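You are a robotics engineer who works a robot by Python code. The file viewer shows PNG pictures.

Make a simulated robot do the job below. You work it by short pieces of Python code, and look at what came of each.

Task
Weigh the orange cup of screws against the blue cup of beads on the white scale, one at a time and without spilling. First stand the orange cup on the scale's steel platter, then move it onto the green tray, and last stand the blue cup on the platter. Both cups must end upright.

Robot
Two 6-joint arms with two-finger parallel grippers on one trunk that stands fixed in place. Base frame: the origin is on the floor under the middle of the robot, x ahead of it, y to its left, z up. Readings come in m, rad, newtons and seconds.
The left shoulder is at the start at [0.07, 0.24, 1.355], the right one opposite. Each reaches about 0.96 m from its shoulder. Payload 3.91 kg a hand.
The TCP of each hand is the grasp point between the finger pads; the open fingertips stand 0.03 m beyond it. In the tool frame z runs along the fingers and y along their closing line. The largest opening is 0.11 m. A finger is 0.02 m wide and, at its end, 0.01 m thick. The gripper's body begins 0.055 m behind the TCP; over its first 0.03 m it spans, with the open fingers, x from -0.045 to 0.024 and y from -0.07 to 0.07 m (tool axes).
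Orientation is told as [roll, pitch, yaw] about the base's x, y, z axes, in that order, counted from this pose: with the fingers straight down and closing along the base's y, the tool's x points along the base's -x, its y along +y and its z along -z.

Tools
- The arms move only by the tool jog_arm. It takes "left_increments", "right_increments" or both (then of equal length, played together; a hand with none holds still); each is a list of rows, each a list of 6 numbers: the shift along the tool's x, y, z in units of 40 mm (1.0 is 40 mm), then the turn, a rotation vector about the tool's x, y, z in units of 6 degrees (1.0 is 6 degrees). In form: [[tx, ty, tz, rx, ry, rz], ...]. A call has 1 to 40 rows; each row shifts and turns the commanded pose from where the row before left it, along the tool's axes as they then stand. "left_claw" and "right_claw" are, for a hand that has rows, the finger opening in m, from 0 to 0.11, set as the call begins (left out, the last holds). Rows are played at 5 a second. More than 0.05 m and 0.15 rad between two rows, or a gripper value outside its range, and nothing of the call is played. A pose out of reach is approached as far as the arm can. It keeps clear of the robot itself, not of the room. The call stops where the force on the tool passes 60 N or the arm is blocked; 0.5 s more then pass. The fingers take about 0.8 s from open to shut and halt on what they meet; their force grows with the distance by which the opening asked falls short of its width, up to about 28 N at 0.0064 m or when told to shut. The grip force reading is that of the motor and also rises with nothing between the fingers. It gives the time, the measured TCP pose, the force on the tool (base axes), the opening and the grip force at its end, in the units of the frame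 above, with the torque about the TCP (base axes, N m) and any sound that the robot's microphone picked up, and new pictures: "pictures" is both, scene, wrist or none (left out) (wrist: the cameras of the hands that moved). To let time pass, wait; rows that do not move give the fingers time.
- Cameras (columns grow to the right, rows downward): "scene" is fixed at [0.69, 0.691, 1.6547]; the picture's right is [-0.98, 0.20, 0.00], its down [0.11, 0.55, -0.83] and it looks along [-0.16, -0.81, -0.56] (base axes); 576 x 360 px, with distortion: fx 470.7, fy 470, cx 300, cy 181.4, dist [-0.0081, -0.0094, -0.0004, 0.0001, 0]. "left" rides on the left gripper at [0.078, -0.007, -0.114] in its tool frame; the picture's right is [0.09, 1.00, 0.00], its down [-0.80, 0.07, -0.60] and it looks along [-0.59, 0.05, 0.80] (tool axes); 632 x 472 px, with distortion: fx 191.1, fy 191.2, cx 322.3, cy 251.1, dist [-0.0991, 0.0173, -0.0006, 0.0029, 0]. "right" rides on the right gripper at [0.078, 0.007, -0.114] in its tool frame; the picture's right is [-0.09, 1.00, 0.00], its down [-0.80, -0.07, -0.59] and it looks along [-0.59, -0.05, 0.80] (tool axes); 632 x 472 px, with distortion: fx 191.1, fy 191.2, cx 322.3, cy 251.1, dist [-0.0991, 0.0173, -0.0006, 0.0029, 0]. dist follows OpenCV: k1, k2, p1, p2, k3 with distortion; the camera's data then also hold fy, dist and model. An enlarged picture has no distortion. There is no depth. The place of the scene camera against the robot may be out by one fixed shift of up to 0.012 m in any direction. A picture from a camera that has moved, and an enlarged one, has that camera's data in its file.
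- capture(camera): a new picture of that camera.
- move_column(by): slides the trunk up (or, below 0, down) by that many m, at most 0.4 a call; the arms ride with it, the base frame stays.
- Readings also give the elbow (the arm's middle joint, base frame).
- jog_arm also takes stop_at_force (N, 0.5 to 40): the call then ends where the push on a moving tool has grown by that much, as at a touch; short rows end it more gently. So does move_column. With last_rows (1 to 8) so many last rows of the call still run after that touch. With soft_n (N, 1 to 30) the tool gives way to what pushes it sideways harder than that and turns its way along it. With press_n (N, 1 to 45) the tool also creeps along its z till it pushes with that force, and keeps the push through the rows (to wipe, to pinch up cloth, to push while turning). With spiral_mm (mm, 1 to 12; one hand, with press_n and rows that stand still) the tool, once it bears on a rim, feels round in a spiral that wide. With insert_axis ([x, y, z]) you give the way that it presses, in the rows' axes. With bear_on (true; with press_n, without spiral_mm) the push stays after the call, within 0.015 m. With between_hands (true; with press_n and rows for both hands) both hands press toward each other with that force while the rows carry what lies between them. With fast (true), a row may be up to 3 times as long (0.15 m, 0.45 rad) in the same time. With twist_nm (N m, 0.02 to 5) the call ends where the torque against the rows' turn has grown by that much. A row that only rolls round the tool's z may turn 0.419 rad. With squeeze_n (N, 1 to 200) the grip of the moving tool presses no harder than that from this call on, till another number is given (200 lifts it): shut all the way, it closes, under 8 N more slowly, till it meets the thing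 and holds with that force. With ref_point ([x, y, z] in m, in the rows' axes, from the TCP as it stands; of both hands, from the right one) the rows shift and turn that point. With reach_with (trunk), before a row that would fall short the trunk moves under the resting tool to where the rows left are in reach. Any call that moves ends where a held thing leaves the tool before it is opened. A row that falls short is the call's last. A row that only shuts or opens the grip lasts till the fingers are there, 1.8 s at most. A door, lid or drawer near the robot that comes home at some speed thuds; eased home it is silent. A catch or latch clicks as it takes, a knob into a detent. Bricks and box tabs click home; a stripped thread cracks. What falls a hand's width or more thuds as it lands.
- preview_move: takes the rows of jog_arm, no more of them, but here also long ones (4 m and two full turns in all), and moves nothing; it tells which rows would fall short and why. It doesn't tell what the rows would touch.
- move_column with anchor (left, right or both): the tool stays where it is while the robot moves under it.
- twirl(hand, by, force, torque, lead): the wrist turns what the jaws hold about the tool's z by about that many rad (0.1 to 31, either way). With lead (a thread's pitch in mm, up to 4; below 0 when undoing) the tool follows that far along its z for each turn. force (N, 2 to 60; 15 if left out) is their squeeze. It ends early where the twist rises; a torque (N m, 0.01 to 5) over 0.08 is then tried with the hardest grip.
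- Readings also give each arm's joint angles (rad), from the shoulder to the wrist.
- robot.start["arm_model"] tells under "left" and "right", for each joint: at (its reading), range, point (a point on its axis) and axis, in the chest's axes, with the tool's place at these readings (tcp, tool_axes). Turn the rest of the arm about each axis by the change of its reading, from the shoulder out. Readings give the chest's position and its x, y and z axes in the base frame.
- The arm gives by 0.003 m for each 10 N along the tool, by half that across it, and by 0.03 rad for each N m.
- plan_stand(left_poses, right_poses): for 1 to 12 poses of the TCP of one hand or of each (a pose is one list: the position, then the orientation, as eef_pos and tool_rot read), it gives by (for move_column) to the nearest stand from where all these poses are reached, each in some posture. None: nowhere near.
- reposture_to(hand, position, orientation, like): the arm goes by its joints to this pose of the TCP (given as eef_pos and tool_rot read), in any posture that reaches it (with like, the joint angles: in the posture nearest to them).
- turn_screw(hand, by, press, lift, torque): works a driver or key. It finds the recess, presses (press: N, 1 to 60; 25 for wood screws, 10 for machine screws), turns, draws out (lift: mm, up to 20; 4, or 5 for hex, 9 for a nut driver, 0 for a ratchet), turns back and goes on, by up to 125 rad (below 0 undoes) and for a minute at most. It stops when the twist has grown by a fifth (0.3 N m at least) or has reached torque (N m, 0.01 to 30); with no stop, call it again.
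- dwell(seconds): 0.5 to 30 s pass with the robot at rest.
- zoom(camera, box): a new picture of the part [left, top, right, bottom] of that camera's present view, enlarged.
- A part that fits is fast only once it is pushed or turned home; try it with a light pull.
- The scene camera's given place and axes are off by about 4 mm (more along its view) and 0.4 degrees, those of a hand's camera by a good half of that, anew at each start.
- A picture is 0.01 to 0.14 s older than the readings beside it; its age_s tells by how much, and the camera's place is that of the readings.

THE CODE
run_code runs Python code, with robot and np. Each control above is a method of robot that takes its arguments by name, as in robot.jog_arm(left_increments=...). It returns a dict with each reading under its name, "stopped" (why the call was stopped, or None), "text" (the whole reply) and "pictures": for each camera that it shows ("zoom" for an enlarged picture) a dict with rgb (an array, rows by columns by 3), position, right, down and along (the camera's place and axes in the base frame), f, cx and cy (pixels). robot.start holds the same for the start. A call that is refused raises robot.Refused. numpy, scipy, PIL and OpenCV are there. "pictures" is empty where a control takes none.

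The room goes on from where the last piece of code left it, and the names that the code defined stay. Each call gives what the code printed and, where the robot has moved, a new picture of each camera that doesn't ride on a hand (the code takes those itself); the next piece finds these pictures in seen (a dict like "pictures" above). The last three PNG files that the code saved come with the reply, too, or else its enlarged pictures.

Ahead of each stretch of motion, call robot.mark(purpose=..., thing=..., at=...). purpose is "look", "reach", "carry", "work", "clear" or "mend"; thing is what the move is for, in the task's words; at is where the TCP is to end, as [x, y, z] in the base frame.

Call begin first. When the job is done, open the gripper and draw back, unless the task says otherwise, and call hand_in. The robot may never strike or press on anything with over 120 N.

Request:
begin()

```text
The code runs in /workdir/runs/start0.
t: 0.0
left_eef_pos: [0.4566, 0.3709, 1.2009]
left_tool_rot: [0.006, -0.016, -0.004]
left_ft_force: [0.3, 0.0, -0.5]
left_torque: [0.02, -0.04, -0.02]
left_gripper_width: 0.1101
left_finger_force: 0.0
left_joint angles: [-0.372, 2.407, 0.0, 2.185, 2.072, -0.771, 0.576]
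left_elbow: [0.1982, 0.5167, 1.6306]
right_eef_pos: [0.3776, -0.4247, 1.2819]
right_tool_rot: [-0.006, 0.0, 0.0]
right_ft_force: [0.0, 0.1, -0.3]
right_torque: [0.0, -0.02, -0.01]
right_gripper_width: 0.1101
right_finger_force: 0.2
right_joint angles: [0.155, 2.002, 0.0, 2.306, -1.166, 1.405, -2.471]
right_elbow: [0.0664, -0.6131, 1.5284]
trunk travel left (down, up): [-0.85, 0.09]
chest position: [0.0196, -0.0154, 1.3603]
chest axes: [[0.9999, 0.0001, -0.0156], [0.0001, 0.9999, 0.0126], [0.0156, -0.0126, 0.9998]]
at 0 s; pictures: scene
```

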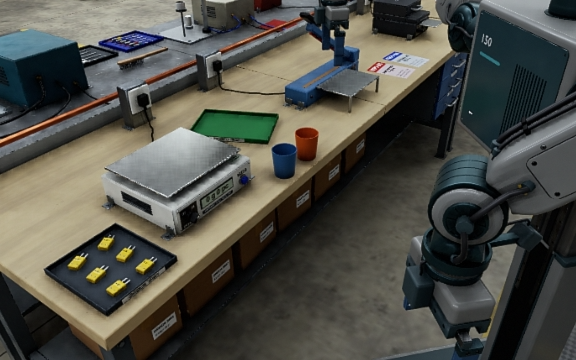

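```python
import cv2
from PIL import Image
print(robot.start.keys())
print(robot.start.get('text'))
sc=robot.start['pictures']['scene']
print({k:v for k,v in sc.items() if k!='rgb'})
def save(p,name,scale=1):
    im=Image.fromarray(p['rgb'])
    if scale!=1: im=im.resize((int(im.width*scale),int(im.height*scale)),Image.LANCZOS)
    im.save(name)
L0=robot.capture(camera='left'); R0=robot.capture(camera='right')
print(L0['pictures'].keys())
L0=L0['pictures']['left'];R0=R0['pictures']['right']
save(L0,'L0.png',2);save(R0,'R0.png',2)
z=robot.zoom(camera='scene',box=[240,110,336,190])
Z1=z['pictures']['zoom']; print({k:v for k,v in Z1.items() if k!='rgb'},Z1['rgb'].shape)
save(Z1,'Z1.png')
print({k:v for k,v in L0.items() if k!='rgb'})
print({k:v for k,v in R0.items() if k!='rgb'})
```

```text
dict_keys(['stopped', 'text', 't', 'left_eef_pos', 'left_tool_rot', 'left_ft_force', 'left_torque', 'left_gripper_width', 'left_finger_force', 'left_joint angles', 'left_elbow', 'right_eef_pos', 'right_tool_rot', 'right_ft_force', 'right_torque', 'right_gripper_width', 'right_finger_force', 'right_joint angles', 'right_elbow', 'trunk travel left (down, up)', 'chest position', 'chest axes', 'pictures', 'arm_model'])
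t: 0.0
left_eef_pos: [0.4566, 0.3709, 1.2009]
left_tool_rot: [0.006, -0.016, -0.004]
left_ft_force: [0.3, 0.0, -0.5]
left_torque: [0.02, -0.04, -0.02]
left_gripper_width: 0.1101
left_finger_force: 0.0
left_joint angles: [-0.372, 2.407, 0.0, 2.185, 2.072, -0.771, 0.576]
left_elbow: [0.1982, 0.5167, 1.6306]
right_eef_pos: [0.3776, -0.4247, 1.2819]
right_tool_rot: [-0.006, 0.0, 0.0]
right_ft_force: [0.0, 0.1, -0.3]
right_torque: [0.0, -0.02, -0.01]
right_gripper_width: 0.1101
right_finger_force: 0.2
right_joint angles: [0.155, 2.002, 0.0, 2.306, -1.166, 1.405, -2.471]
right_elbow: [0.0664, -0.6131, 1.5284]
trunk travel left (down, up): [-0.85, 0.09]
chest position: [0.0196, -0.0154, 1.3603]
chest axes: [[0.9999, 0.0001, -0.0156], [0.0001, 0.9999, 0.0126], [0.0156, -0.0126, 0.9998]]
{'position': array([0.69  , 0.691 , 1.6547]), 'right': array([-0.9803,  0.1975,  0.    ]), 'down': array([ 0.1115,  0.5537, -0.8252]), 'along': array([-0.1629, -0.809 , -0.5648]), 'f': 470.7, 'cx': 300.0, 'cy': 181.4, 'fy': 470.0, 'dist': array([-0.0081, -0.0094, -0.0004,  0.0001,  0.    ]), 'model': 'radial', 'age_s': 0.037}
dict_keys(['left'])
{'position': array([0.69  , 0.691 , 1.6547]), 'right': array([-0.9803,  0.1975,  0.    ]), 'down': array([ 0.1115,  0.5537, -0.8252]), 'along': array([-0.1629, -0.809 , -0.5648]), 'f': 2106.4, 'cx': 341.8, 'cy': 319.8, 'age_s': 0.037} (358, 576, 3)
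{'position': array([0.3782, 0.3648, 1.3132]), 'right': array([-0.0851,  0.9964,  0.0064]), 'down': array([0.7917, 0.0637, 0.6076]), 'along': array([ 0.605 ,  0.0567, -0.7942]), 'f': 191.1, 'cx': 322.3, 'cy': 251.1, 'fy': 191.2, 'dist': array([-0.0991,  0.0173, -0.0006,  0.0029,  0.    ]), 'model': 'radial', 'age_s': 0.043}
{'position': array([ 0.2984, -0.4195,  1.3938]), 'right': array([ 0.088 ,  0.9961, -0.0034]), 'down': array([ 0.7999, -0.0687,  0.5963]), 'along': array([ 0.5937, -0.0551, -0.8028]), 'f': 191.1, 'cx': 322.3, 'cy': 251.1, 'fy': 191.2, 'dist': array([-0.0991,  0.0173, -0.0006,  0.0029,  0.    ]), 'model': 'radial', 'age_s': 0.037}
at 0 s; pictures: L0.png, R0.png, Z1.png
```

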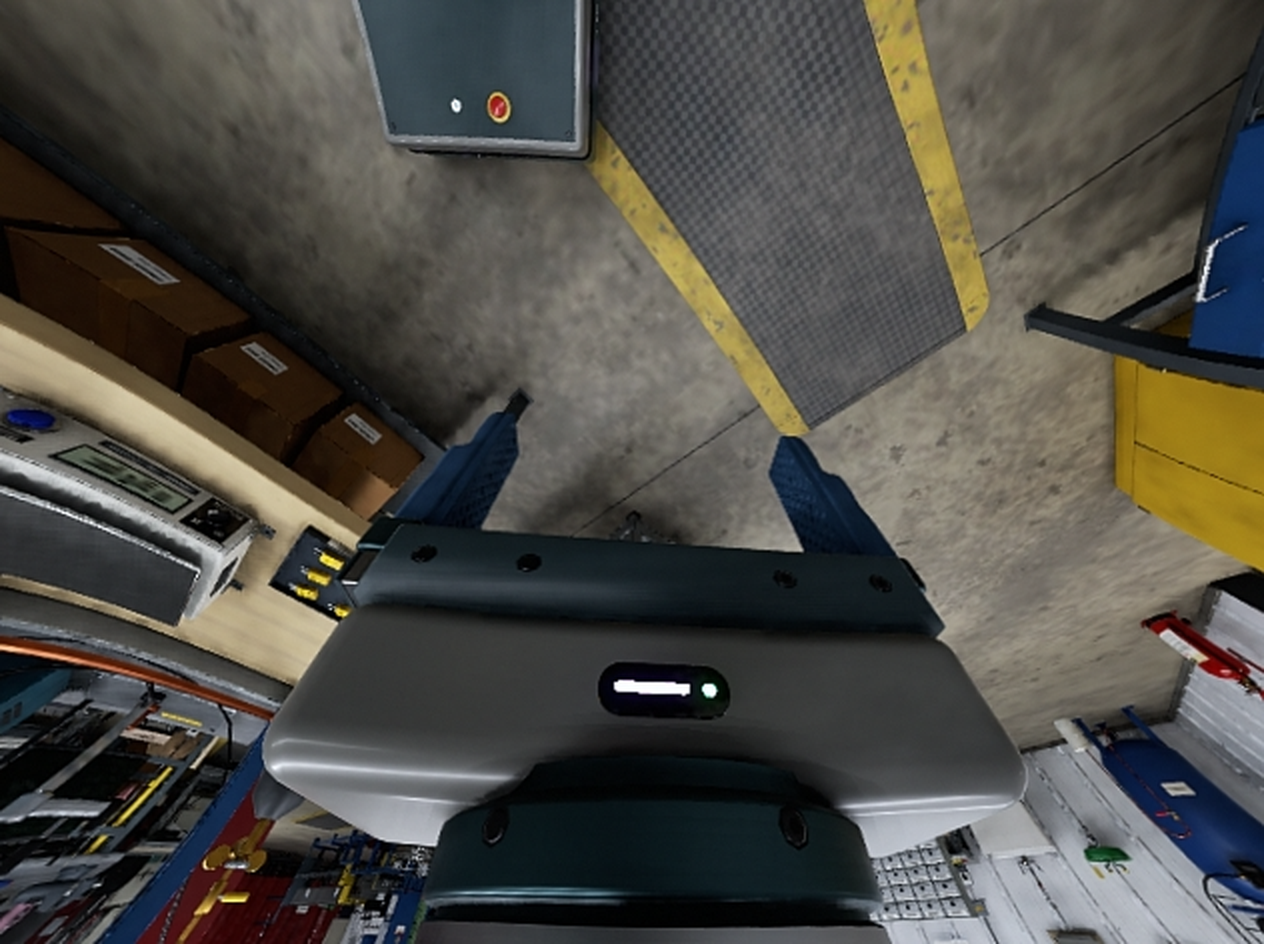

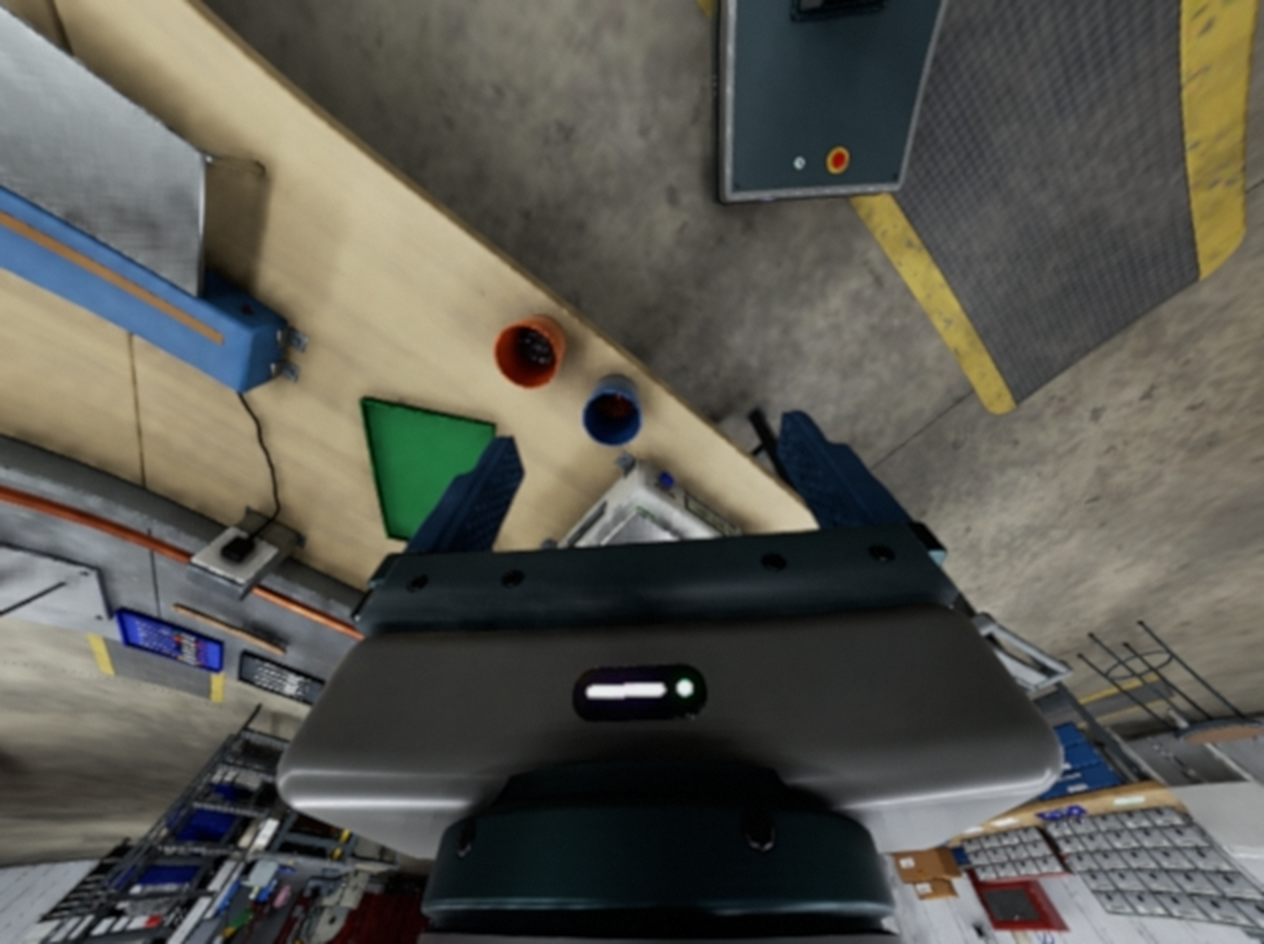

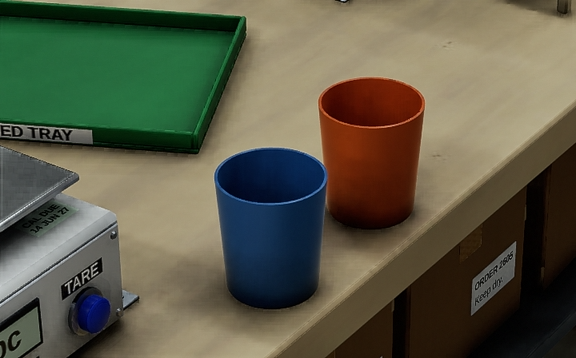

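```python
def zm(cam,box,name,scale=2):
    z=robot.zoom(camera=cam,box=box)['pictures']['zoom']
    save(z,name,scale); print(name,z['rgb'].shape,z['f'],z['cx'],z['cy']); return z
Zs=zm('scene',[90,115,270,245],'Zs.png')
Zt=zm('scene',[180,90,300,165],'Zt.png')
Zr=zm('right',[230,140,350,240],'Zr.png')
```

```text
Zs.png (358, 576, 3) 1292.4 618.1 182.8
Zt.png (358, 576, 3) 2243.2 574.1 436.5
Zr.png (472, 632, 3) 845.0 470.8 521.3
at 0 s; pictures: Zs.png, Zt.png, Zr.png
```

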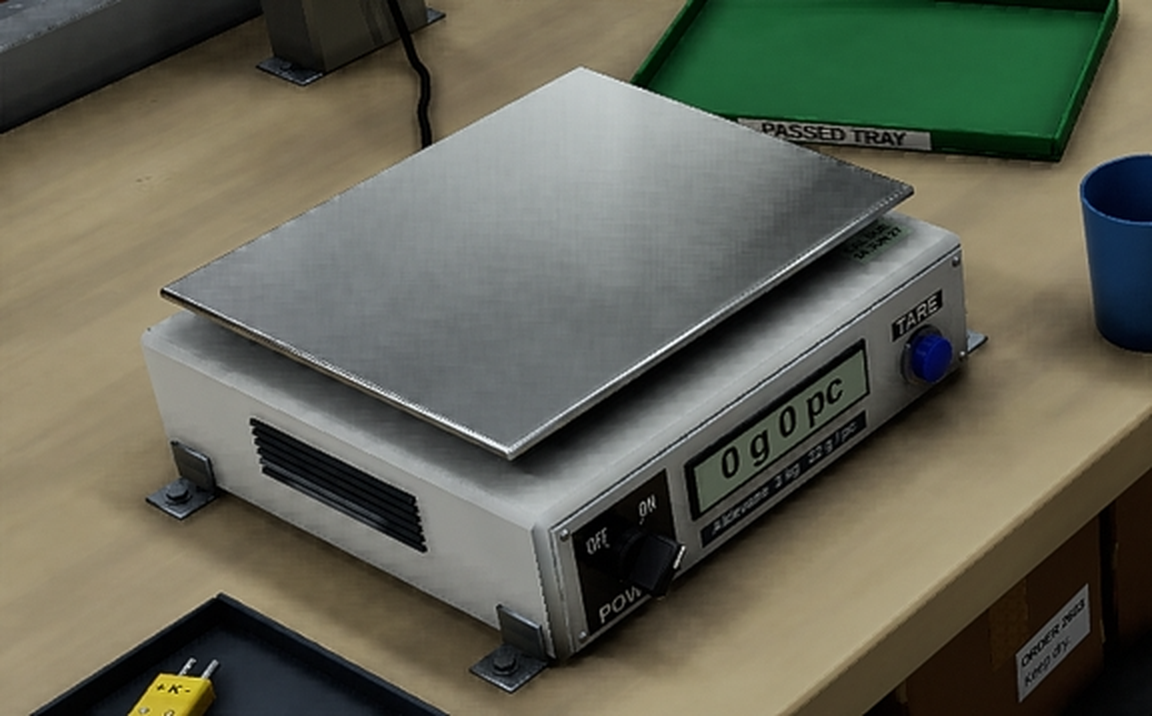

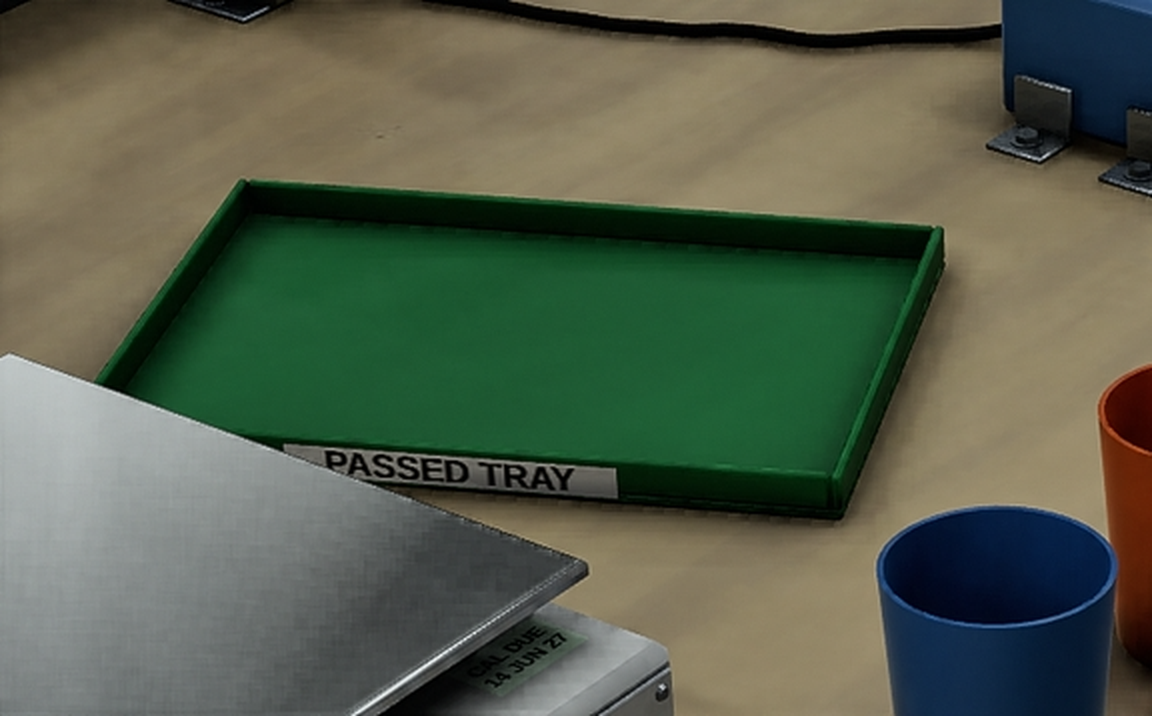

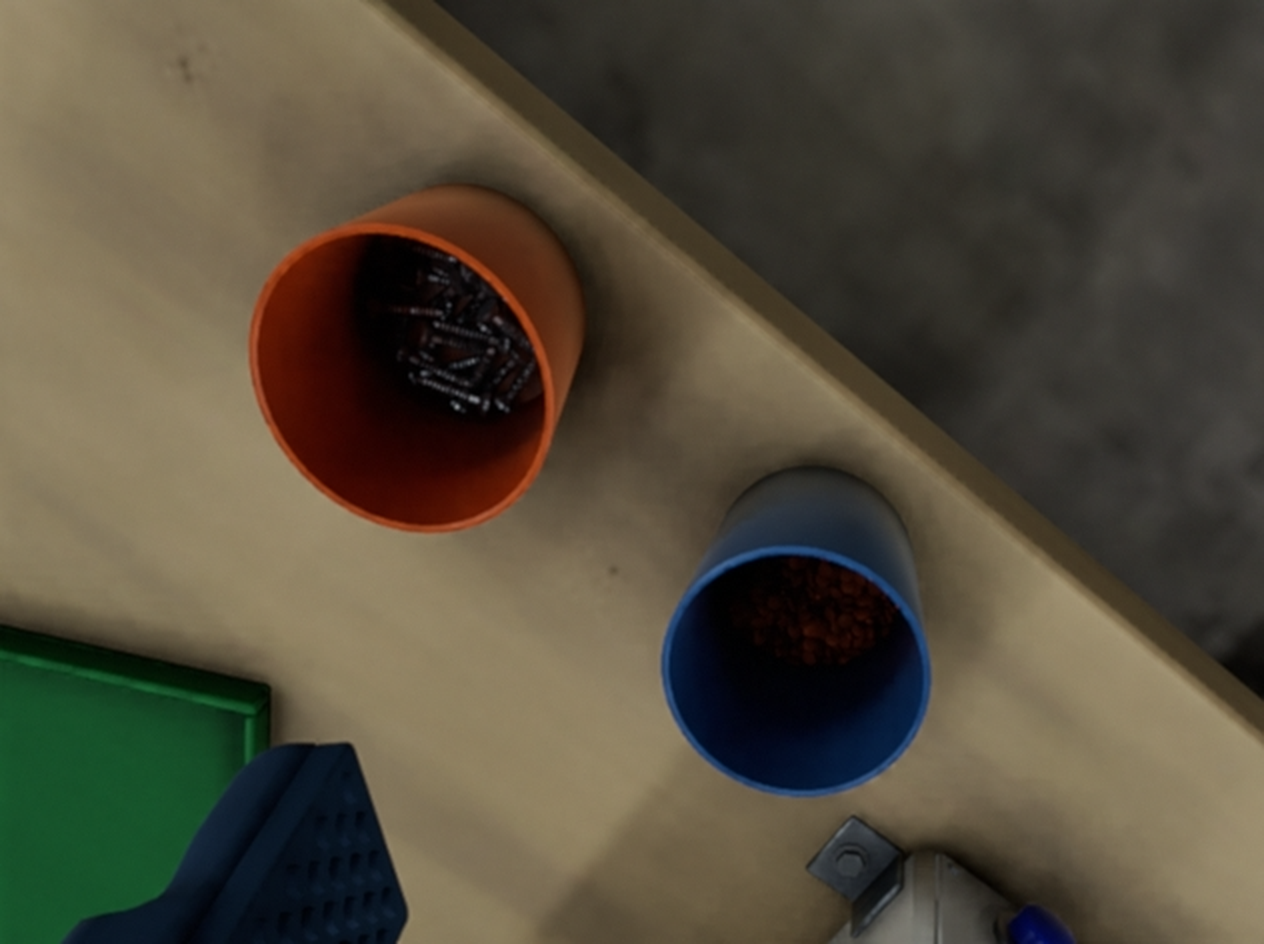

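```python
from scipy.optimize import least_squares
from scipy.spatial.transform import Rotation as Rot
def ray(p,u,v):
    if 'dist' in p and p.get('dist') is not None and np.any(p['dist']):
        K=np.array([[p['f'],0,p['cx']],[0,p.get('fy',p['f']),p['cy']],[0,0,1]])
        x,y=cv2.undistortPointsIter(np.array([[[u,v]]],float),K,np.array(p['dist']),None,None,(3,100,1e-9))[0,0]
    else: x,y=(u-p['cx'])/p['f'],(v-p['cy'])/p['f']
    d=p['along']+x*p['right']+y*p['down']; return np.array(p['position']),d/np.linalg.norm(d)
def proj(p,X):
    X=np.atleast_2d(X)-p['position']; z=X@p['along']; x=X@p['right']/z; y=X@p['down']/z
    if 'dist' in p and p.get('dist') is not None:
        k1,k2,p1,p2,k3=p['dist']; r2=x*x+y*y; s=1+k1*r2+k2*r2**2+k3*r2**3
        x,y=x*s+2*p1*x*y+p2*(r2+2*x*x),y*s+p1*(r2+2*y*y)+2*p2*x*y
    return np.c_[p['f']*x+p['cx'],p.get('fy',p['f'])*y+p['cy']]
def tri(*rs):
    A=np.zeros((3,3));b=np.zeros(3)
    for o,d in rs:
        M=np.eye(3)-np.outer(d,d);A+=M;b+=M@o
    X=np.linalg.solve(A,b)
    return X,[np.linalg.norm(np.cross(X-o,d)) for o,d in rs]
def onz(p,u,v,z):
    o,d=ray(p,u,v); return o+d*(z-o[2])/d[2]
np.set_printoptions(precision=4,suppress=True)
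h=lambda u,v,s=2:((u+.5)/s-.5,(v+.5)/s-.5)
print('orange rim',tri(ray(Z1,371.5,102),ray(Zr,*h(403,378))))
print('blue rim',tri(ray(Z1,271,175.5),ray(Zr,*h(796,671))))
print('tray near corner top',tri(ray(Zt,*h(838,477)),ray(Zr,*h(268,687))))
print('tray corner2',tri(ray(Zt,*h(941,228)),ray(R0,*h(362,398))))
print('tray corner3',tri(ray(Zt,*h(244,181)),ray(R0,*h(388,538))))
print('bracket',tri(ray(Z1,139,296),ray(Zr,*h(854,817))))
Zc=zm('scene',[262,120,326,184],'Zc.png')
Zl=zm('left',[0,170,160,330],'Zl.png')
Zr2=zm('right',[250,210,390,290],'Zr2.png')
```

```text
orange rim (array([ 0.4103, -0.5695,  0.952 ]), [np.float64(0.005210515796827516), np.float64(0.005210515796827453)])
blue rim (array([ 0.4967, -0.4811,  0.9536]), [np.float64(0.004952766237162529), np.float64(0.004952766237162529)])
tray near corner top (array([ 0.5205, -0.6651,  0.8839]), [np.float64(0.007687541793812138), np.float64(0.007687541793812272)])
tray corner2 (array([ 0.4553, -0.8595,  0.8807]), [np.float64(0.0050262990542834455), np.float64(0.0050262990542835105)])
tray corner3 (array([ 0.7197, -0.9507,  0.8838]), [np.float64(0.0023475222462990674), np.float64(0.002347522246299106)])
bracket (array([ 0.5883, -0.4794,  0.8721]), [np.float64(0.004620713976996578), np.float64(0.0046207139769965525)])
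Zc.png (358, 576, 3) 2632.3 321.3 343.7
Zl.png (472, 632, 3) 481.1 1010.5 238.3
Zr2.png (472, 632, 3) 847.6 327.7 241.0
at 0 s; pictures: Zc.png, Zl.png, Zr2.png
```

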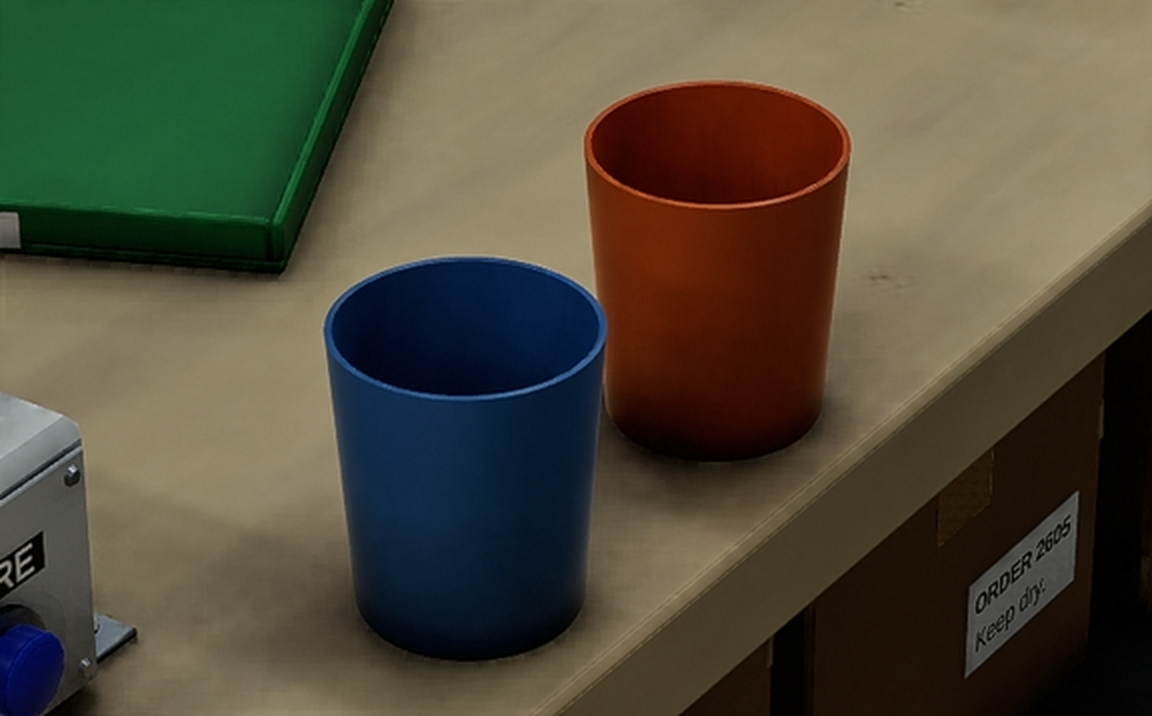

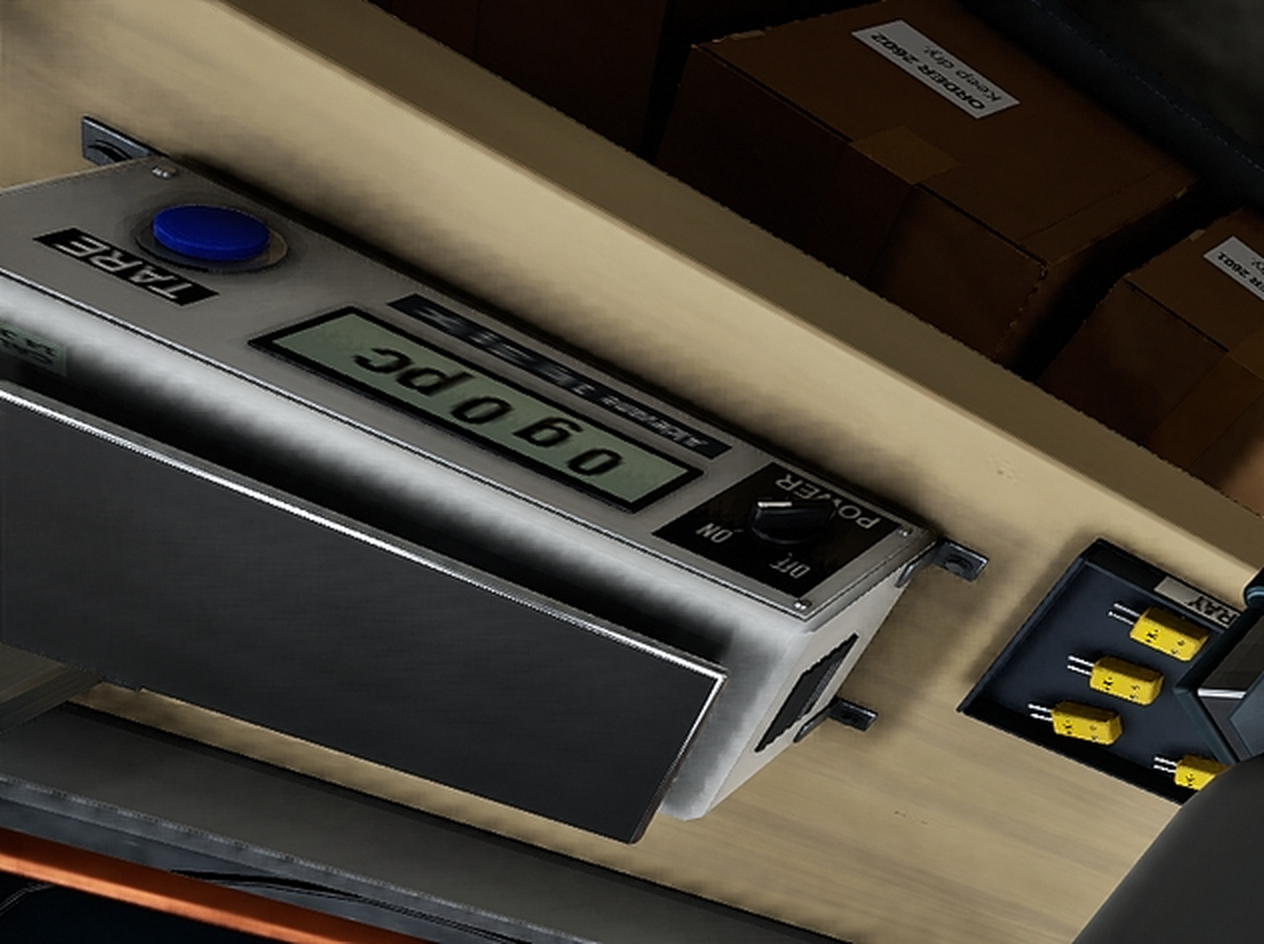

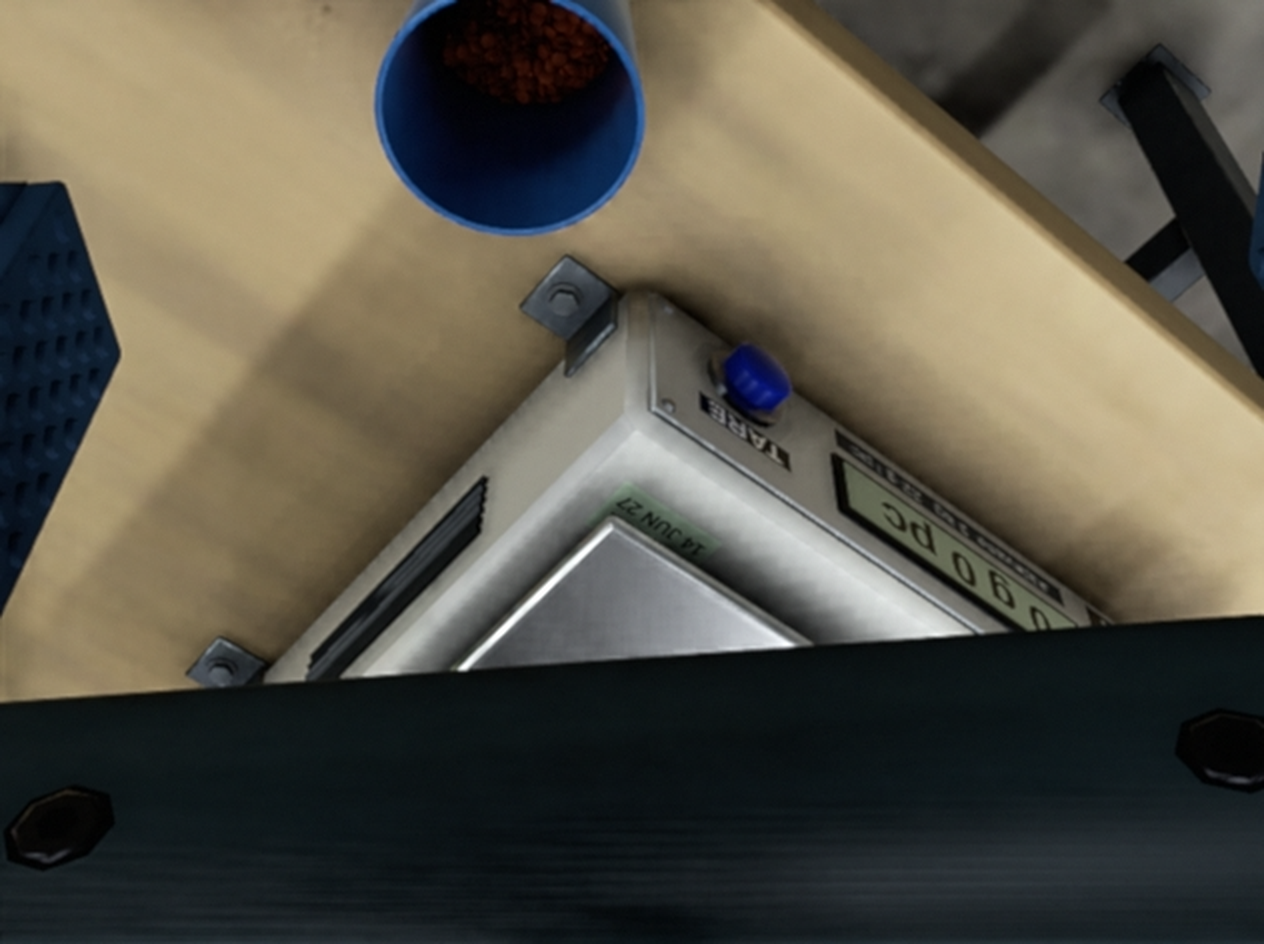

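```python
obs={
 'pl_A':[('s',Zs,h(913,190)),('r',Zr2,h(611,520))],   # platter near-right corner
 'pl_B':[('s',Zs,h(510,450)),('l',Zl,h(724,675))],
 'pl_C':[('s',Zs,h(161,291)),('l',Zl,h(632,843))],
 'br_A':[('s',Zc,h(136,630)),('r',Zr2,h(568,256)),('l',Zl,h(83,118))],
 'tare':[('s',Zs,h(935,359)),('r',Zr2,h(764,373)),('l',Zl,h(213,228))],
 'scr1':[('s',Zc,h(73,475)),('r',Zr2,h(668,405))],
 'scr2':[('s',Zc,h(88,668)),('r',Zr2,h(667,311)),('l',Zl,h(164,172))],
 'scr3':[('s',Zs,h(565,536)),('l',Zl,h(801,604))],
 'scr4':[('s',Zs,h(584,636)),('l',Zl,h(906,532))],
 'boltB':[('s',Zs,h(506,662)),('l',Zl,h(959,562))],
 'boltC':[('s',Zs,h(177,490)),('l',Zl,h(852,716))],
 'tr1':[('s',Zt,h(840,478)),('r',Zr,h(268,687))],
 'tr2':[('s',Zt,h(943,228)),('r',R0,h(361,397))],
 'tr3':[('s',Zt,h(243,181)),('r',R0,h(387,539))],
 'orim':[('s',Zc,h(717.5,145)),('r',Zr,h(403,378))],
 'brim':[('s',Zc,h(466,328.5)),('r',Zr,h(796,671))],
 'knot':[('s',Zc,h(879,277)),('r',Zr,h(184,68))],
}
def adj(p,c):
    q=dict(p); Rm=Rot.from_rotvec(c[3:]).as_matrix()
    q['position']=p['position']+c[:3]
    for k in('right','down','along'): q[k]=Rm@p[k]
    return q
names=list(obs)
X0=np.array([tri(*[ray(p,*uv) for _,p,uv in obs[n]])[0] for n in names])
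ci={'s':0,'r':1,'l':2}
def res(x):
    C=x[:18].reshape(3,6);X=x[18:].reshape(-1,3);r=[]
    for n,Xi in zip(names,X):
        for c,p,uv in obs[n]:
            sig=2.0 if p is not R0 else 1
            if p is Zl: sig=3
            r+=list((proj(adj(p,C[ci[c]]),Xi)[0]-uv)/sig*2)
    r+=list(C[0,:3]/0.007)+list(C[0,3:]/0.005)
    for i in(1,2): r+=list(C[i,:3]/0.002)+list(C[i,3:]/0.004)
    g=dict(zip(names,X))
    r+=[(g['pl_A'][2]-g['pl_B'][2])/.001,(g['pl_A'][2]-g['pl_C'][2])/.001,(g['tr1'][2]-g['tr2'][2])/.001,(g['tr1'][2]-g['tr3'][2])/.001]
    return np.array(r)
s=least_squares(res,np.r_[np.zeros(18),X0.ravel()])
C=s.x[:18].reshape(3,6);G=dict(zip(names,s.x[18:].reshape(-1,3)))
print(C,s.cost)
for n in names: print(n,G[n])
S=lambda p:adj(p,C[0]); Rr=lambda p:adj(p,C[1])
zp=G['pl_A'][2]
G['pl_D']=onz(S(Zs),*h(582,67),zp);print(G['pl_D'])
print('platter centre',(G['pl_A']+G['pl_C'])/2,(G['pl_B']+G['pl_D'])/2,np.linalg.norm(G['pl_A']-G['pl_B']),np.linalg.norm(G['pl_C']-G['pl_B']))
print('tray centre',(G['tr1']+G['tr3'])/2,np.linalg.norm(G['tr1']-G['tr2']),np.linalg.norm(G['tr3']-G['tr2']))
for n,(a,b) in {'orim':((584,145),(851,145)),'brim':((324,328),(608,328))}.items():
    z=G[n][2];print(n,'dia',np.linalg.norm(onz(S(Zc),*h(*a),z)-onz(S(Zc),*h(*b),z)))
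zt=G['knot'][2]
for n,(a,b,c) in {'orim':((607,405),(824,405),(715,461)),'brim':((355,597),(587,597),(470,660))}.items():
    A,B,Cc=[onz(S(Zc),*h(*q),zt) for q in(a,b,c)];print(n,'base',(A+B)/2,np.linalg.norm(A-B),Cc)
```

```text
[[-0.0035  0.0058  0.0012  0.001   0.0053 -0.0023]
 [ 0.0002  0.0001  0.0003  0.0005  0.0028  0.0035]
 [ 0.0001 -0.0006 -0.0004  0.0005 -0.0045 -0.0036]] 27.368477446189424
pl_A [ 0.617  -0.4615  0.979 ]
pl_B [ 0.8136 -0.2678  0.9792]
pl_C [ 0.9817 -0.4351  0.9789]
br_A [ 0.5815 -0.4756  0.8735]
tare [ 0.6143 -0.4108  0.9066]
scr1 [ 0.5983 -0.4422  0.9449]
scr2 [ 0.598  -0.4422  0.8861]
scr3 [ 0.794  -0.2473  0.9455]
scr4 [ 0.7934 -0.2446  0.8889]
boltB [ 0.83   -0.2479  0.876 ]
boltC [ 0.9951 -0.4162  0.8726]
tr1 [ 0.5132 -0.659   0.8873]
tr2 [ 0.4477 -0.8491  0.887 ]
tr3 [ 0.7102 -0.9404  0.8876]
orim [ 0.4043 -0.5655  0.9539]
brim [ 0.4903 -0.4778  0.9551]
knot [ 0.3401 -0.631   0.8678]
[ 0.7842 -0.6305  0.979 ]
platter centre [ 0.7993 -0.4483  0.9789] [ 0.7989 -0.4491  0.9791] 0.2760241375978474 0.237213311040615
tray centre [ 0.6117 -0.7997  0.8875] 0.2011254306982171 0.27792583438942464
orim dia 0.07425216973097766
brim dia 0.07432567948007443
orim base [ 0.4032 -0.568   0.8678] 0.06244021274179344 [ 0.4098 -0.5383  0.8678]
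brim base [ 0.4896 -0.4827  0.8678] 0.06304778483526081 [ 0.4952 -0.4526  0.8678]
at 0 s; pictures: none, as the robot has not moved
```

```python
print(robot.start['arm_model']['right'])
R_0=np.diag([-1.,1,-1])
def rpy2R(r): return Rot.from_euler('xyz',r).as_matrix()@R_0
def R2rpy(R): return Rot.from_matrix(R@R_0.T).as_euler('xyz')
for yaw in (0,20,45):
  for nm,P in {'o':[.404,-.566,.925],'b':[.49,-.478,.925],'pl':[.79,-.448,1.035],'plup':[.79,-.448,1.12],'tray':[.6,-.79,.93],'trayup':[.6,-.79,1.06]}.items():
    r=robot.plan_stand(right_poses=[P+[0,0,np.radians(yaw)]])
    print(yaw,nm,r['text'])
```

```text
{'at': [0.15586, 2.00224, 0.0, 2.30628, -1.16536, 1.40447, -2.47156], 'range': [[-1.15192, 2.96706], [-0.40143, 2.56563], [0.0, 0.0], [0.03491, 2.51327], [-2.86234, 2.86234], [-2.00713, 2.00713], [-3.00197, 3.00197]], 'point': [[0.0489, -0.1488, -0.0014], [0.0489, -0.223, -0.0005], [0.0401, -0.3341, 0.0516], [0.0393, -0.5933, 0.1765], [0.1411, -0.5367, 0.1669], [0.3318, -0.388, 0.1283], [0.3336, -0.3896, 0.0734]], 'axis': [[-0.0002, -0.9999, 0.0126], [-0.9853, -0.002, -0.1706], [0.0, 0.0, 0.0], [-0.1549, 0.4294, 0.8897], [0.7787, 0.6073, -0.1576], [-0.6198, 0.7836, -0.0428], [0.0328, -0.0287, -0.9991]], 'slides': [False, False, False, False, False, False, False], 'tcp': [0.338, -0.3934, -0.0615], 'tool_axes': [[-0.9995, 0.0001, -0.0328], [0.0011, 0.9996, -0.0286], [0.0328, -0.0287, -0.9991]]}
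0 o by: 0.0
0 b by: 0.0
0 pl by: None
0 plup by: None
0 tray by: None
0 trayup by: None
20 o by: 0.0
20 b by: 0.0
20 pl by: None
20 plup by: None
20 tray by: None
20 trayup by: None
45 o by: 0.0
45 b by: 0.0
45 pl by: None
45 plup by: None
45 tray by: None
45 trayup by: None
at 0 s; pictures: scene
```

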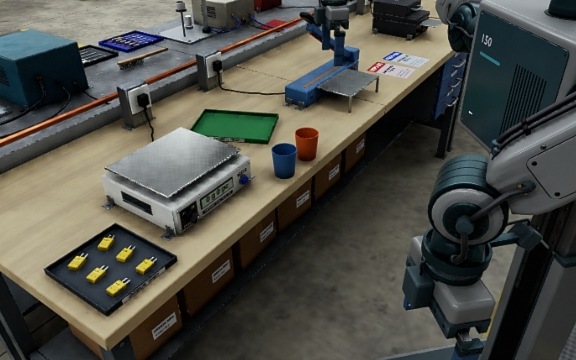

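```python
from scipy.interpolate import CubicSpline, PchipInterpolator
def Rl(lean,az):
    return Rot.from_euler('z',az,degrees=True).as_matrix()@Rot.from_euler('y',-lean,degrees=True).as_matrix()@R_0
print(Rl(35,0))
def rows_from(p,R,poses):
    rows=[]
    for q,Q in poses:
        rows.append(list(R.T@(q-p)/0.04)+list(Rot.from_matrix(R.T@Q).as_rotvec()/np.radians(6)))
        p,R=q,Q
    return [[float(x) for x in r] for r in rows]
st=robot.start
p0=np.array(st['right_eef_pos']);Rc=rpy2R(st['right_tool_rot'])
A=np.array
for lean,az0,az1,az2 in [(35,0,0,-35),(35,-5,-10,-35),(30,0,-10,-40),(40,0,-10,-35)]:
    route=[(A([.404,-.566,.93])-0.1*Rl(lean,az0)[:,2],Rl(lean,az0)),(A([.404,-.566,.93]),Rl(lean,az0)),(A([.42,-.56,1.08]),Rl(lean,az0)),(A([.795,-.448,1.08]),Rl(lean,az1)),(A([.795,-.448,1.04]),Rl(lean,az1)),(A([.795,-.448,1.08]),Rl(lean,az1)),(A([.605,-.79,1.06]),Rl(lean,az2)),(A([.605,-.79,.93]),Rl(lean,az2)),(A([.45,-.55,1.05]),Rl(lean,az0)),(A([.49,-.478,.93]),Rl(lean,az0))]
    r=robot.preview_move(right_increments=rows_from(p0,Rc,route));print(lean,az0,az1,az2,r['text'])
```

```text
[[-0.8192  0.      0.5736]
 [ 0.      1.      0.    ]
 [-0.5736  0.     -0.8192]]
35 0 0 -35 right hand would fall short: row 1, 2, 3, 4, 5, 6, 7, 8, 9, 10 (row 1: the arm can't take that pose from this posture; short by 0.283 m and 0.559 rad; another posture of the arm reaches the last pose; with reach_with the robot looks for a place from which the rows are in reach)
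35 -5 -10 -35 right hand would fall short: row 1, 2, 3, 4, 5, 6, 7, 9, 10 (row 1: the arm can't take that pose from this posture; short by 0.28 m and 0.559 rad; another posture of the arm reaches the last pose; with reach_with the robot looks for a place from which the rows are in reach)
30 0 -10 -40 right hand would fall short: row 1, 2, 3, 4, 5, 6, 7, 8, 9, 10 (row 1: the arm can't take that pose from this posture; short by 0.276 m and 0.489 rad; another posture of the arm reaches the last pose; with reach_with the robot looks for a place from which the rows are in reach)
40 0 -10 -35 right hand would fall short: row 1, 2, 3, 4, 5, 6, 7, 9, 10 (row 1: the arm can't take that pose from this posture; short by 0.289 m and 0.646 rad; another posture of the arm reaches the last pose; with reach_with the robot looks for a place from which the rows are in reach)
at 0 s; pictures: scene
```

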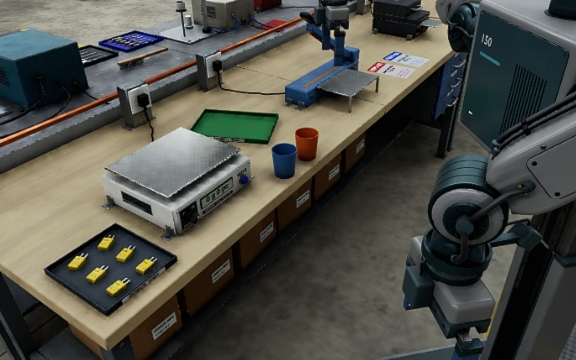

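```python
AM=st['arm_model']['right']
q_at=A(AM['at']);rng=A(AM['range']);pts=A(AM['point']);axs=A(AM['axis'])
CH=A(st['chest position']);CA=A(st['chest axes']).T
def fk(q,dz=0,full=False):
    R=np.eye(3);t=np.zeros(3);P=[]
    for i in range(7):
        P.append(R@pts[i]+t)
        if i==2: continue
        Ri=Rot.from_rotvec(axs[i]/np.linalg.norm(axs[i])*(q[i]-q_at[i])).as_matrix()
        t=t+R@(pts[i]-Ri@pts[i]);R=R@Ri
    p=CH+A([0,0,dz])+CA@(R@A(AM['tcp'])+t);Q=CA@R@A(AM['tool_axes']).T
    if full: return p,Q,[CH+A([0,0,dz])+CA@x for x in P]
    return p,Q
print(fk(q_at,full=True))
idx=[0,1,3,4,5,6]
def ik(p,Q,q0,dz=0,lim=False):
    def f(x):
        q=np.zeros(7);q[idx]=x;a,B=fk(q,dz)
        return np.r_[a-p,0.3*Rot.from_matrix(B@Q.T).as_rotvec()]
    s=least_squares(f,A(q0)[idx],method='lm');q=np.zeros(7);q[idx]=s.x
    return q,np.linalg.norm(s.fun)
from scipy.spatial.transform import Slerp
def follow(route,q,dz=0,n=8,pr=True):
    p,R=fk(q,dz);out=[]
    for a,B in route:
        sl=Slerp([0,1],Rot.from_matrix([R,B]))
        for s in np.linspace(0,1,n+1)[1:]:
            q,e=ik(p+(a-p)*s,sl(s).as_matrix(),q,dz);out.append(q)
        p,R=a,B
        if pr: print(a,q.round(2),round(e,4),'elbow',fk(q,dz,True)[2][3].round(2),'LIM' if np.any((q<rng[:,0]-1e-6)|(q>rng[:,1]+1e-6)) else '')
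    return A(out)
def mkroute(lean,az0,az1,az2):
    return [(A([.404,-.566,.93])-0.1*Rl(lean,az0)[:,2],Rl(lean,az0)),(A([.404,-.566,.93]),Rl(lean,az0)),(A([.42,-.56,1.08]),Rl(lean,az0)),(A([.795,-.448,1.08]),Rl(lean,az1)),(A([.795,-.448,1.04]),Rl(lean,az1)),(A([.605,-.79,1.06]),Rl(lean,az2)),(A([.605,-.79,.93]),Rl(lean,az2)),(A([.45,-.55,1.05]),Rl(lean,az0)),(A([.49,-.478,.93]),Rl(lean,az0))]
o=follow(mkroute(35,0,0,-35),q_at)
```

```text
(array([ 0.3566, -0.408 ,  1.2886]), array([[-0.9999,  0.0008,  0.0172],
       [ 0.0004,  0.9999, -0.0161],
       [-0.0172, -0.016 , -0.9998]]), [array([ 0.0685, -0.1642,  1.3563]), array([ 0.0685, -0.2384,  1.3562]), array([ 0.0605, -0.3501,  1.4071]), array([ 0.0616, -0.6109,  1.5287]), array([ 0.1632, -0.5541,  1.5182]), array([ 0.3533, -0.4049,  1.4785]), array([ 0.3543, -0.4059,  1.4236])])
[ 0.3466 -0.566   1.0119] [-0.81  1.57  0.    2.04 -2.82  0.6  -1.86] 0.109 elbow [ 0.08 -0.65  1.34] 
[ 0.404 -0.566  0.93 ] [-0.87  1.57  0.    1.87 -2.85  0.32 -1.85] 0.0174 elbow [ 0.08 -0.65  1.34] 
[ 0.42 -0.56  1.08] [-0.41  1.57  0.    2.   -2.15  0.8  -2.44] 0.0878 elbow [ 0.09 -0.65  1.35] 
[ 0.795 -0.448  1.08 ] [ 0.8   0.38  0.    1.18 -2.76  1.39 -3.29] 0.0 elbow [ 0.36 -0.39  1.1 ] LIM
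[ 0.795 -0.448  1.04 ] [ 0.76  0.37  0.    1.13 -2.76  1.31 -3.3 ] 0.0 elbow [ 0.35 -0.39  1.09] LIM
[ 0.605 -0.79   1.06 ] [ 0.48  0.98  0.    1.1  -2.43  1.16 -2.91] 0.0 elbow [ 0.19 -0.58  1.16] 
[ 0.605 -0.79   0.93 ] [ 0.46  0.84  0.    0.87 -2.49  0.91 -3.  ] 0.0 elbow [ 0.21 -0.54  1.12] LIM
[ 0.45 -0.55  1.05] [-0.48  1.57  0.    1.97 -2.2   0.67 -2.41] 0.0499 elbow [ 0.09 -0.65  1.35] 
[ 0.49  -0.478  0.93 ] [-0.23  0.89  0.    1.91 -2.46  0.98 -2.82] 0.0 elbow [ 0.03 -0.56  1.1 ]
at 0 s; pictures: none, as the robot has not moved
```

```python
import time
def wrap(q):
    q=q.copy();q=(q+np.pi)%(2*np.pi)-np.pi;return q
def margin(q): return min(np.min((q-rng[:,0])[idx]),np.min((rng[:,1]-q)[idx]))
seedA=A([0.3,0.7,0,1.5,-2.5,1.1,-2.8]);seedB=A([0.3,0.7,0,1.5,0.6,-1.1,0.3])
places={'o':[.404,-.566,.93],'oup':[.45,-.56,1.03],'b':[.49,-.478,.93],'bup':[.52,-.478,1.07],'pl':[.795,-.448,1.04],'tray':[.605,-.79,.935]}
t0=time.time()
for lean in (20,30):
  for nm,P in places.items():
    for az in (-45,-20,0,25):
        q,e=ik(A(P),Rl(lean,az),seedB)
        print(lean,nm,az,wrap(q).round(2),round(e,3),round(margin(wrap(q)),2))
print(time.time()-t0)
```

```text
20 o -45 [-0.41  1.19  0.    1.93  0.74 -1.18  1.24] 0.0 0.59
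20 o -20 [-0.6   1.41  0.    1.91  0.89 -0.82  0.92] 0.0 0.55
20 o 0 [-0.74  1.57  0.    1.86  1.07 -0.56  0.57] 0.004 0.41
20 o 25 [-0.73  1.57  0.    1.78  1.5  -0.52 -0.24] 0.005 0.42
20 oup -45 [-0.21  1.3   0.    1.98  0.91 -1.36  1.23] 0.0 0.54
20 oup -20 [-0.43  1.57  0.    1.95  1.11 -0.95  0.91] 0.009 0.56
20 oup 0 [-0.43  1.57  0.    1.89  1.27 -0.87  0.43] 0.018 0.62
20 oup 25 [-0.42  1.57  0.    1.81  1.55 -0.85 -0.23] 0.018 0.71
20 b -45 [ 0.02  0.65  0.    1.87  0.39 -1.63  0.93] 0.0 0.38
20 b -20 [-0.04  0.75  0.    1.88  0.58 -1.46  0.55] 0.0 0.54
20 b 0 [-0.06  0.82  0.    1.85  0.75 -1.36  0.21] 0.0 0.65
20 b 25 [-0.05  0.87  0.    1.79  0.96 -1.32 -0.28] 0.0 0.68
20 bup -45 [ 0.28  0.73  0.    1.97  0.53 -1.94  0.94] 0.0 0.06
20 bup -20 [ 0.21  0.86  0.    1.97  0.75 -1.75  0.62] 0.0 0.25
20 bup 0 [ 0.17  0.95  0.    1.95  0.93 -1.62  0.3 ] 0.0 0.38
20 bup 25 [ 0.17  1.    0.    1.88  1.12 -1.56 -0.15] 0.0 0.45
20 pl -45 [ 0.95  0.25  0.    0.89 -0.05 -1.56  0.59] 0.0 0.45
20 pl -20 [ 0.91  0.3   0.    0.94  0.13 -1.52  0.16] 0.0 0.48
20 pl 0 [ 0.91  0.33  0.    0.92  0.28 -1.52 -0.2 ] 0.0 0.49
20 pl 25 [ 0.96  0.36  0.    0.83  0.43 -1.54 -0.66] 0.0 0.47
20 tray -45 [ 0.71  0.79  0.    0.63  0.51 -1.17  0.19] 0.0 0.59
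20 tray -20 [ 0.73  0.82  0.    0.55  0.69 -1.16 -0.35] 0.0 0.52
20 tray 0 [ 0.86  0.82  0.    0.35  0.77 -1.17 -0.84] 0.0 0.32
20 tray 25 [ 1.03  0.82  0.    0.1   0.76 -1.2  -1.4 ] 0.015 0.07
30 o -45 [-0.47  1.17  0.    1.98  0.48 -1.14  1.37] 0.0 0.53
30 o -20 [-0.82  1.57  0.    1.95  0.46 -0.61  1.45] 0.002 0.34
30 o 0 [-0.82  1.57  0.    1.87  0.66 -0.38  0.95] 0.015 0.33
30 o 25 [-0.8   1.57  0.    1.75  1.73 -0.29 -0.49] 0.016 0.35
30 oup -45 [-0.31  1.34  0.    2.05  0.71 -1.27  1.38] 0.0 0.46
30 oup -20 [-0.5   1.57  0.    2.    0.82 -0.86  1.13] 0.022 0.51
30 oup 0 [-0.5   1.57  0.    1.91  1.08 -0.68  0.59] 0.037 0.6
30 oup 25 [-0.48  1.57  0.    1.77  1.66 -0.64 -0.34] 0.038 0.67
30 b -45 [-0.04  0.61  0.    1.93  0.2  -1.53  0.95] 0.0 0.48
30 b -20 [-0.13  0.76  0.    1.94  0.46 -1.28  0.63] 0.0 0.58
30 b 0 [-0.18  0.87  0.    1.9   0.72 -1.1   0.28] 0.0 0.61
30 b 25 [-0.17  0.95  0.    1.81  1.07 -1.04 -0.29] 0.0 0.71
30 bup -45 [ 0.21  0.71  0.    2.04  0.35 -1.85  0.94] 0.0 0.16
30 bup -20 [ 0.1   0.92  0.    2.05  0.67 -1.55  0.69] 0.0 0.45
30 bup 0 [ 0.02  1.07  0.    2.02  0.92 -1.32  0.4 ] 0.0 0.5
30 bup 25 [ 0.    1.16  0.    1.92  1.24 -1.19 -0.12] 0.0 0.59
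30 pl -45 [ 0.86  0.23  0.    1.02 -0.15 -1.47  0.62] 0.0 0.54
30 pl -20 [ 0.81  0.3   0.    1.1   0.12 -1.4   0.19] 0.0 0.6
30 pl 0 [ 0.81  0.36  0.    1.07  0.35 -1.39 -0.17] 0.0 0.62
30 pl 25 [ 0.86  0.4   0.    0.95  0.59 -1.43 -0.66] 0.0 0.58
30 tray -45 [ 0.54  0.81  0.    0.83  0.52 -1.04  0.32] 0.0 0.79
30 tray -20 [ 0.54  0.86  0.    0.75  0.84 -1.   -0.28] 0.0 0.71
30 tray 0 [ 0.66  0.86  0.    0.55  1.03 -1.07 -0.83] 0.0 0.52
30 tray 25 [ 0.98  0.85  0.    0.1   1.   -1.18 -1.51] 0.014 0.07
2.5552337169647217
at 0 s; pictures: none, as the robot has not moved
```

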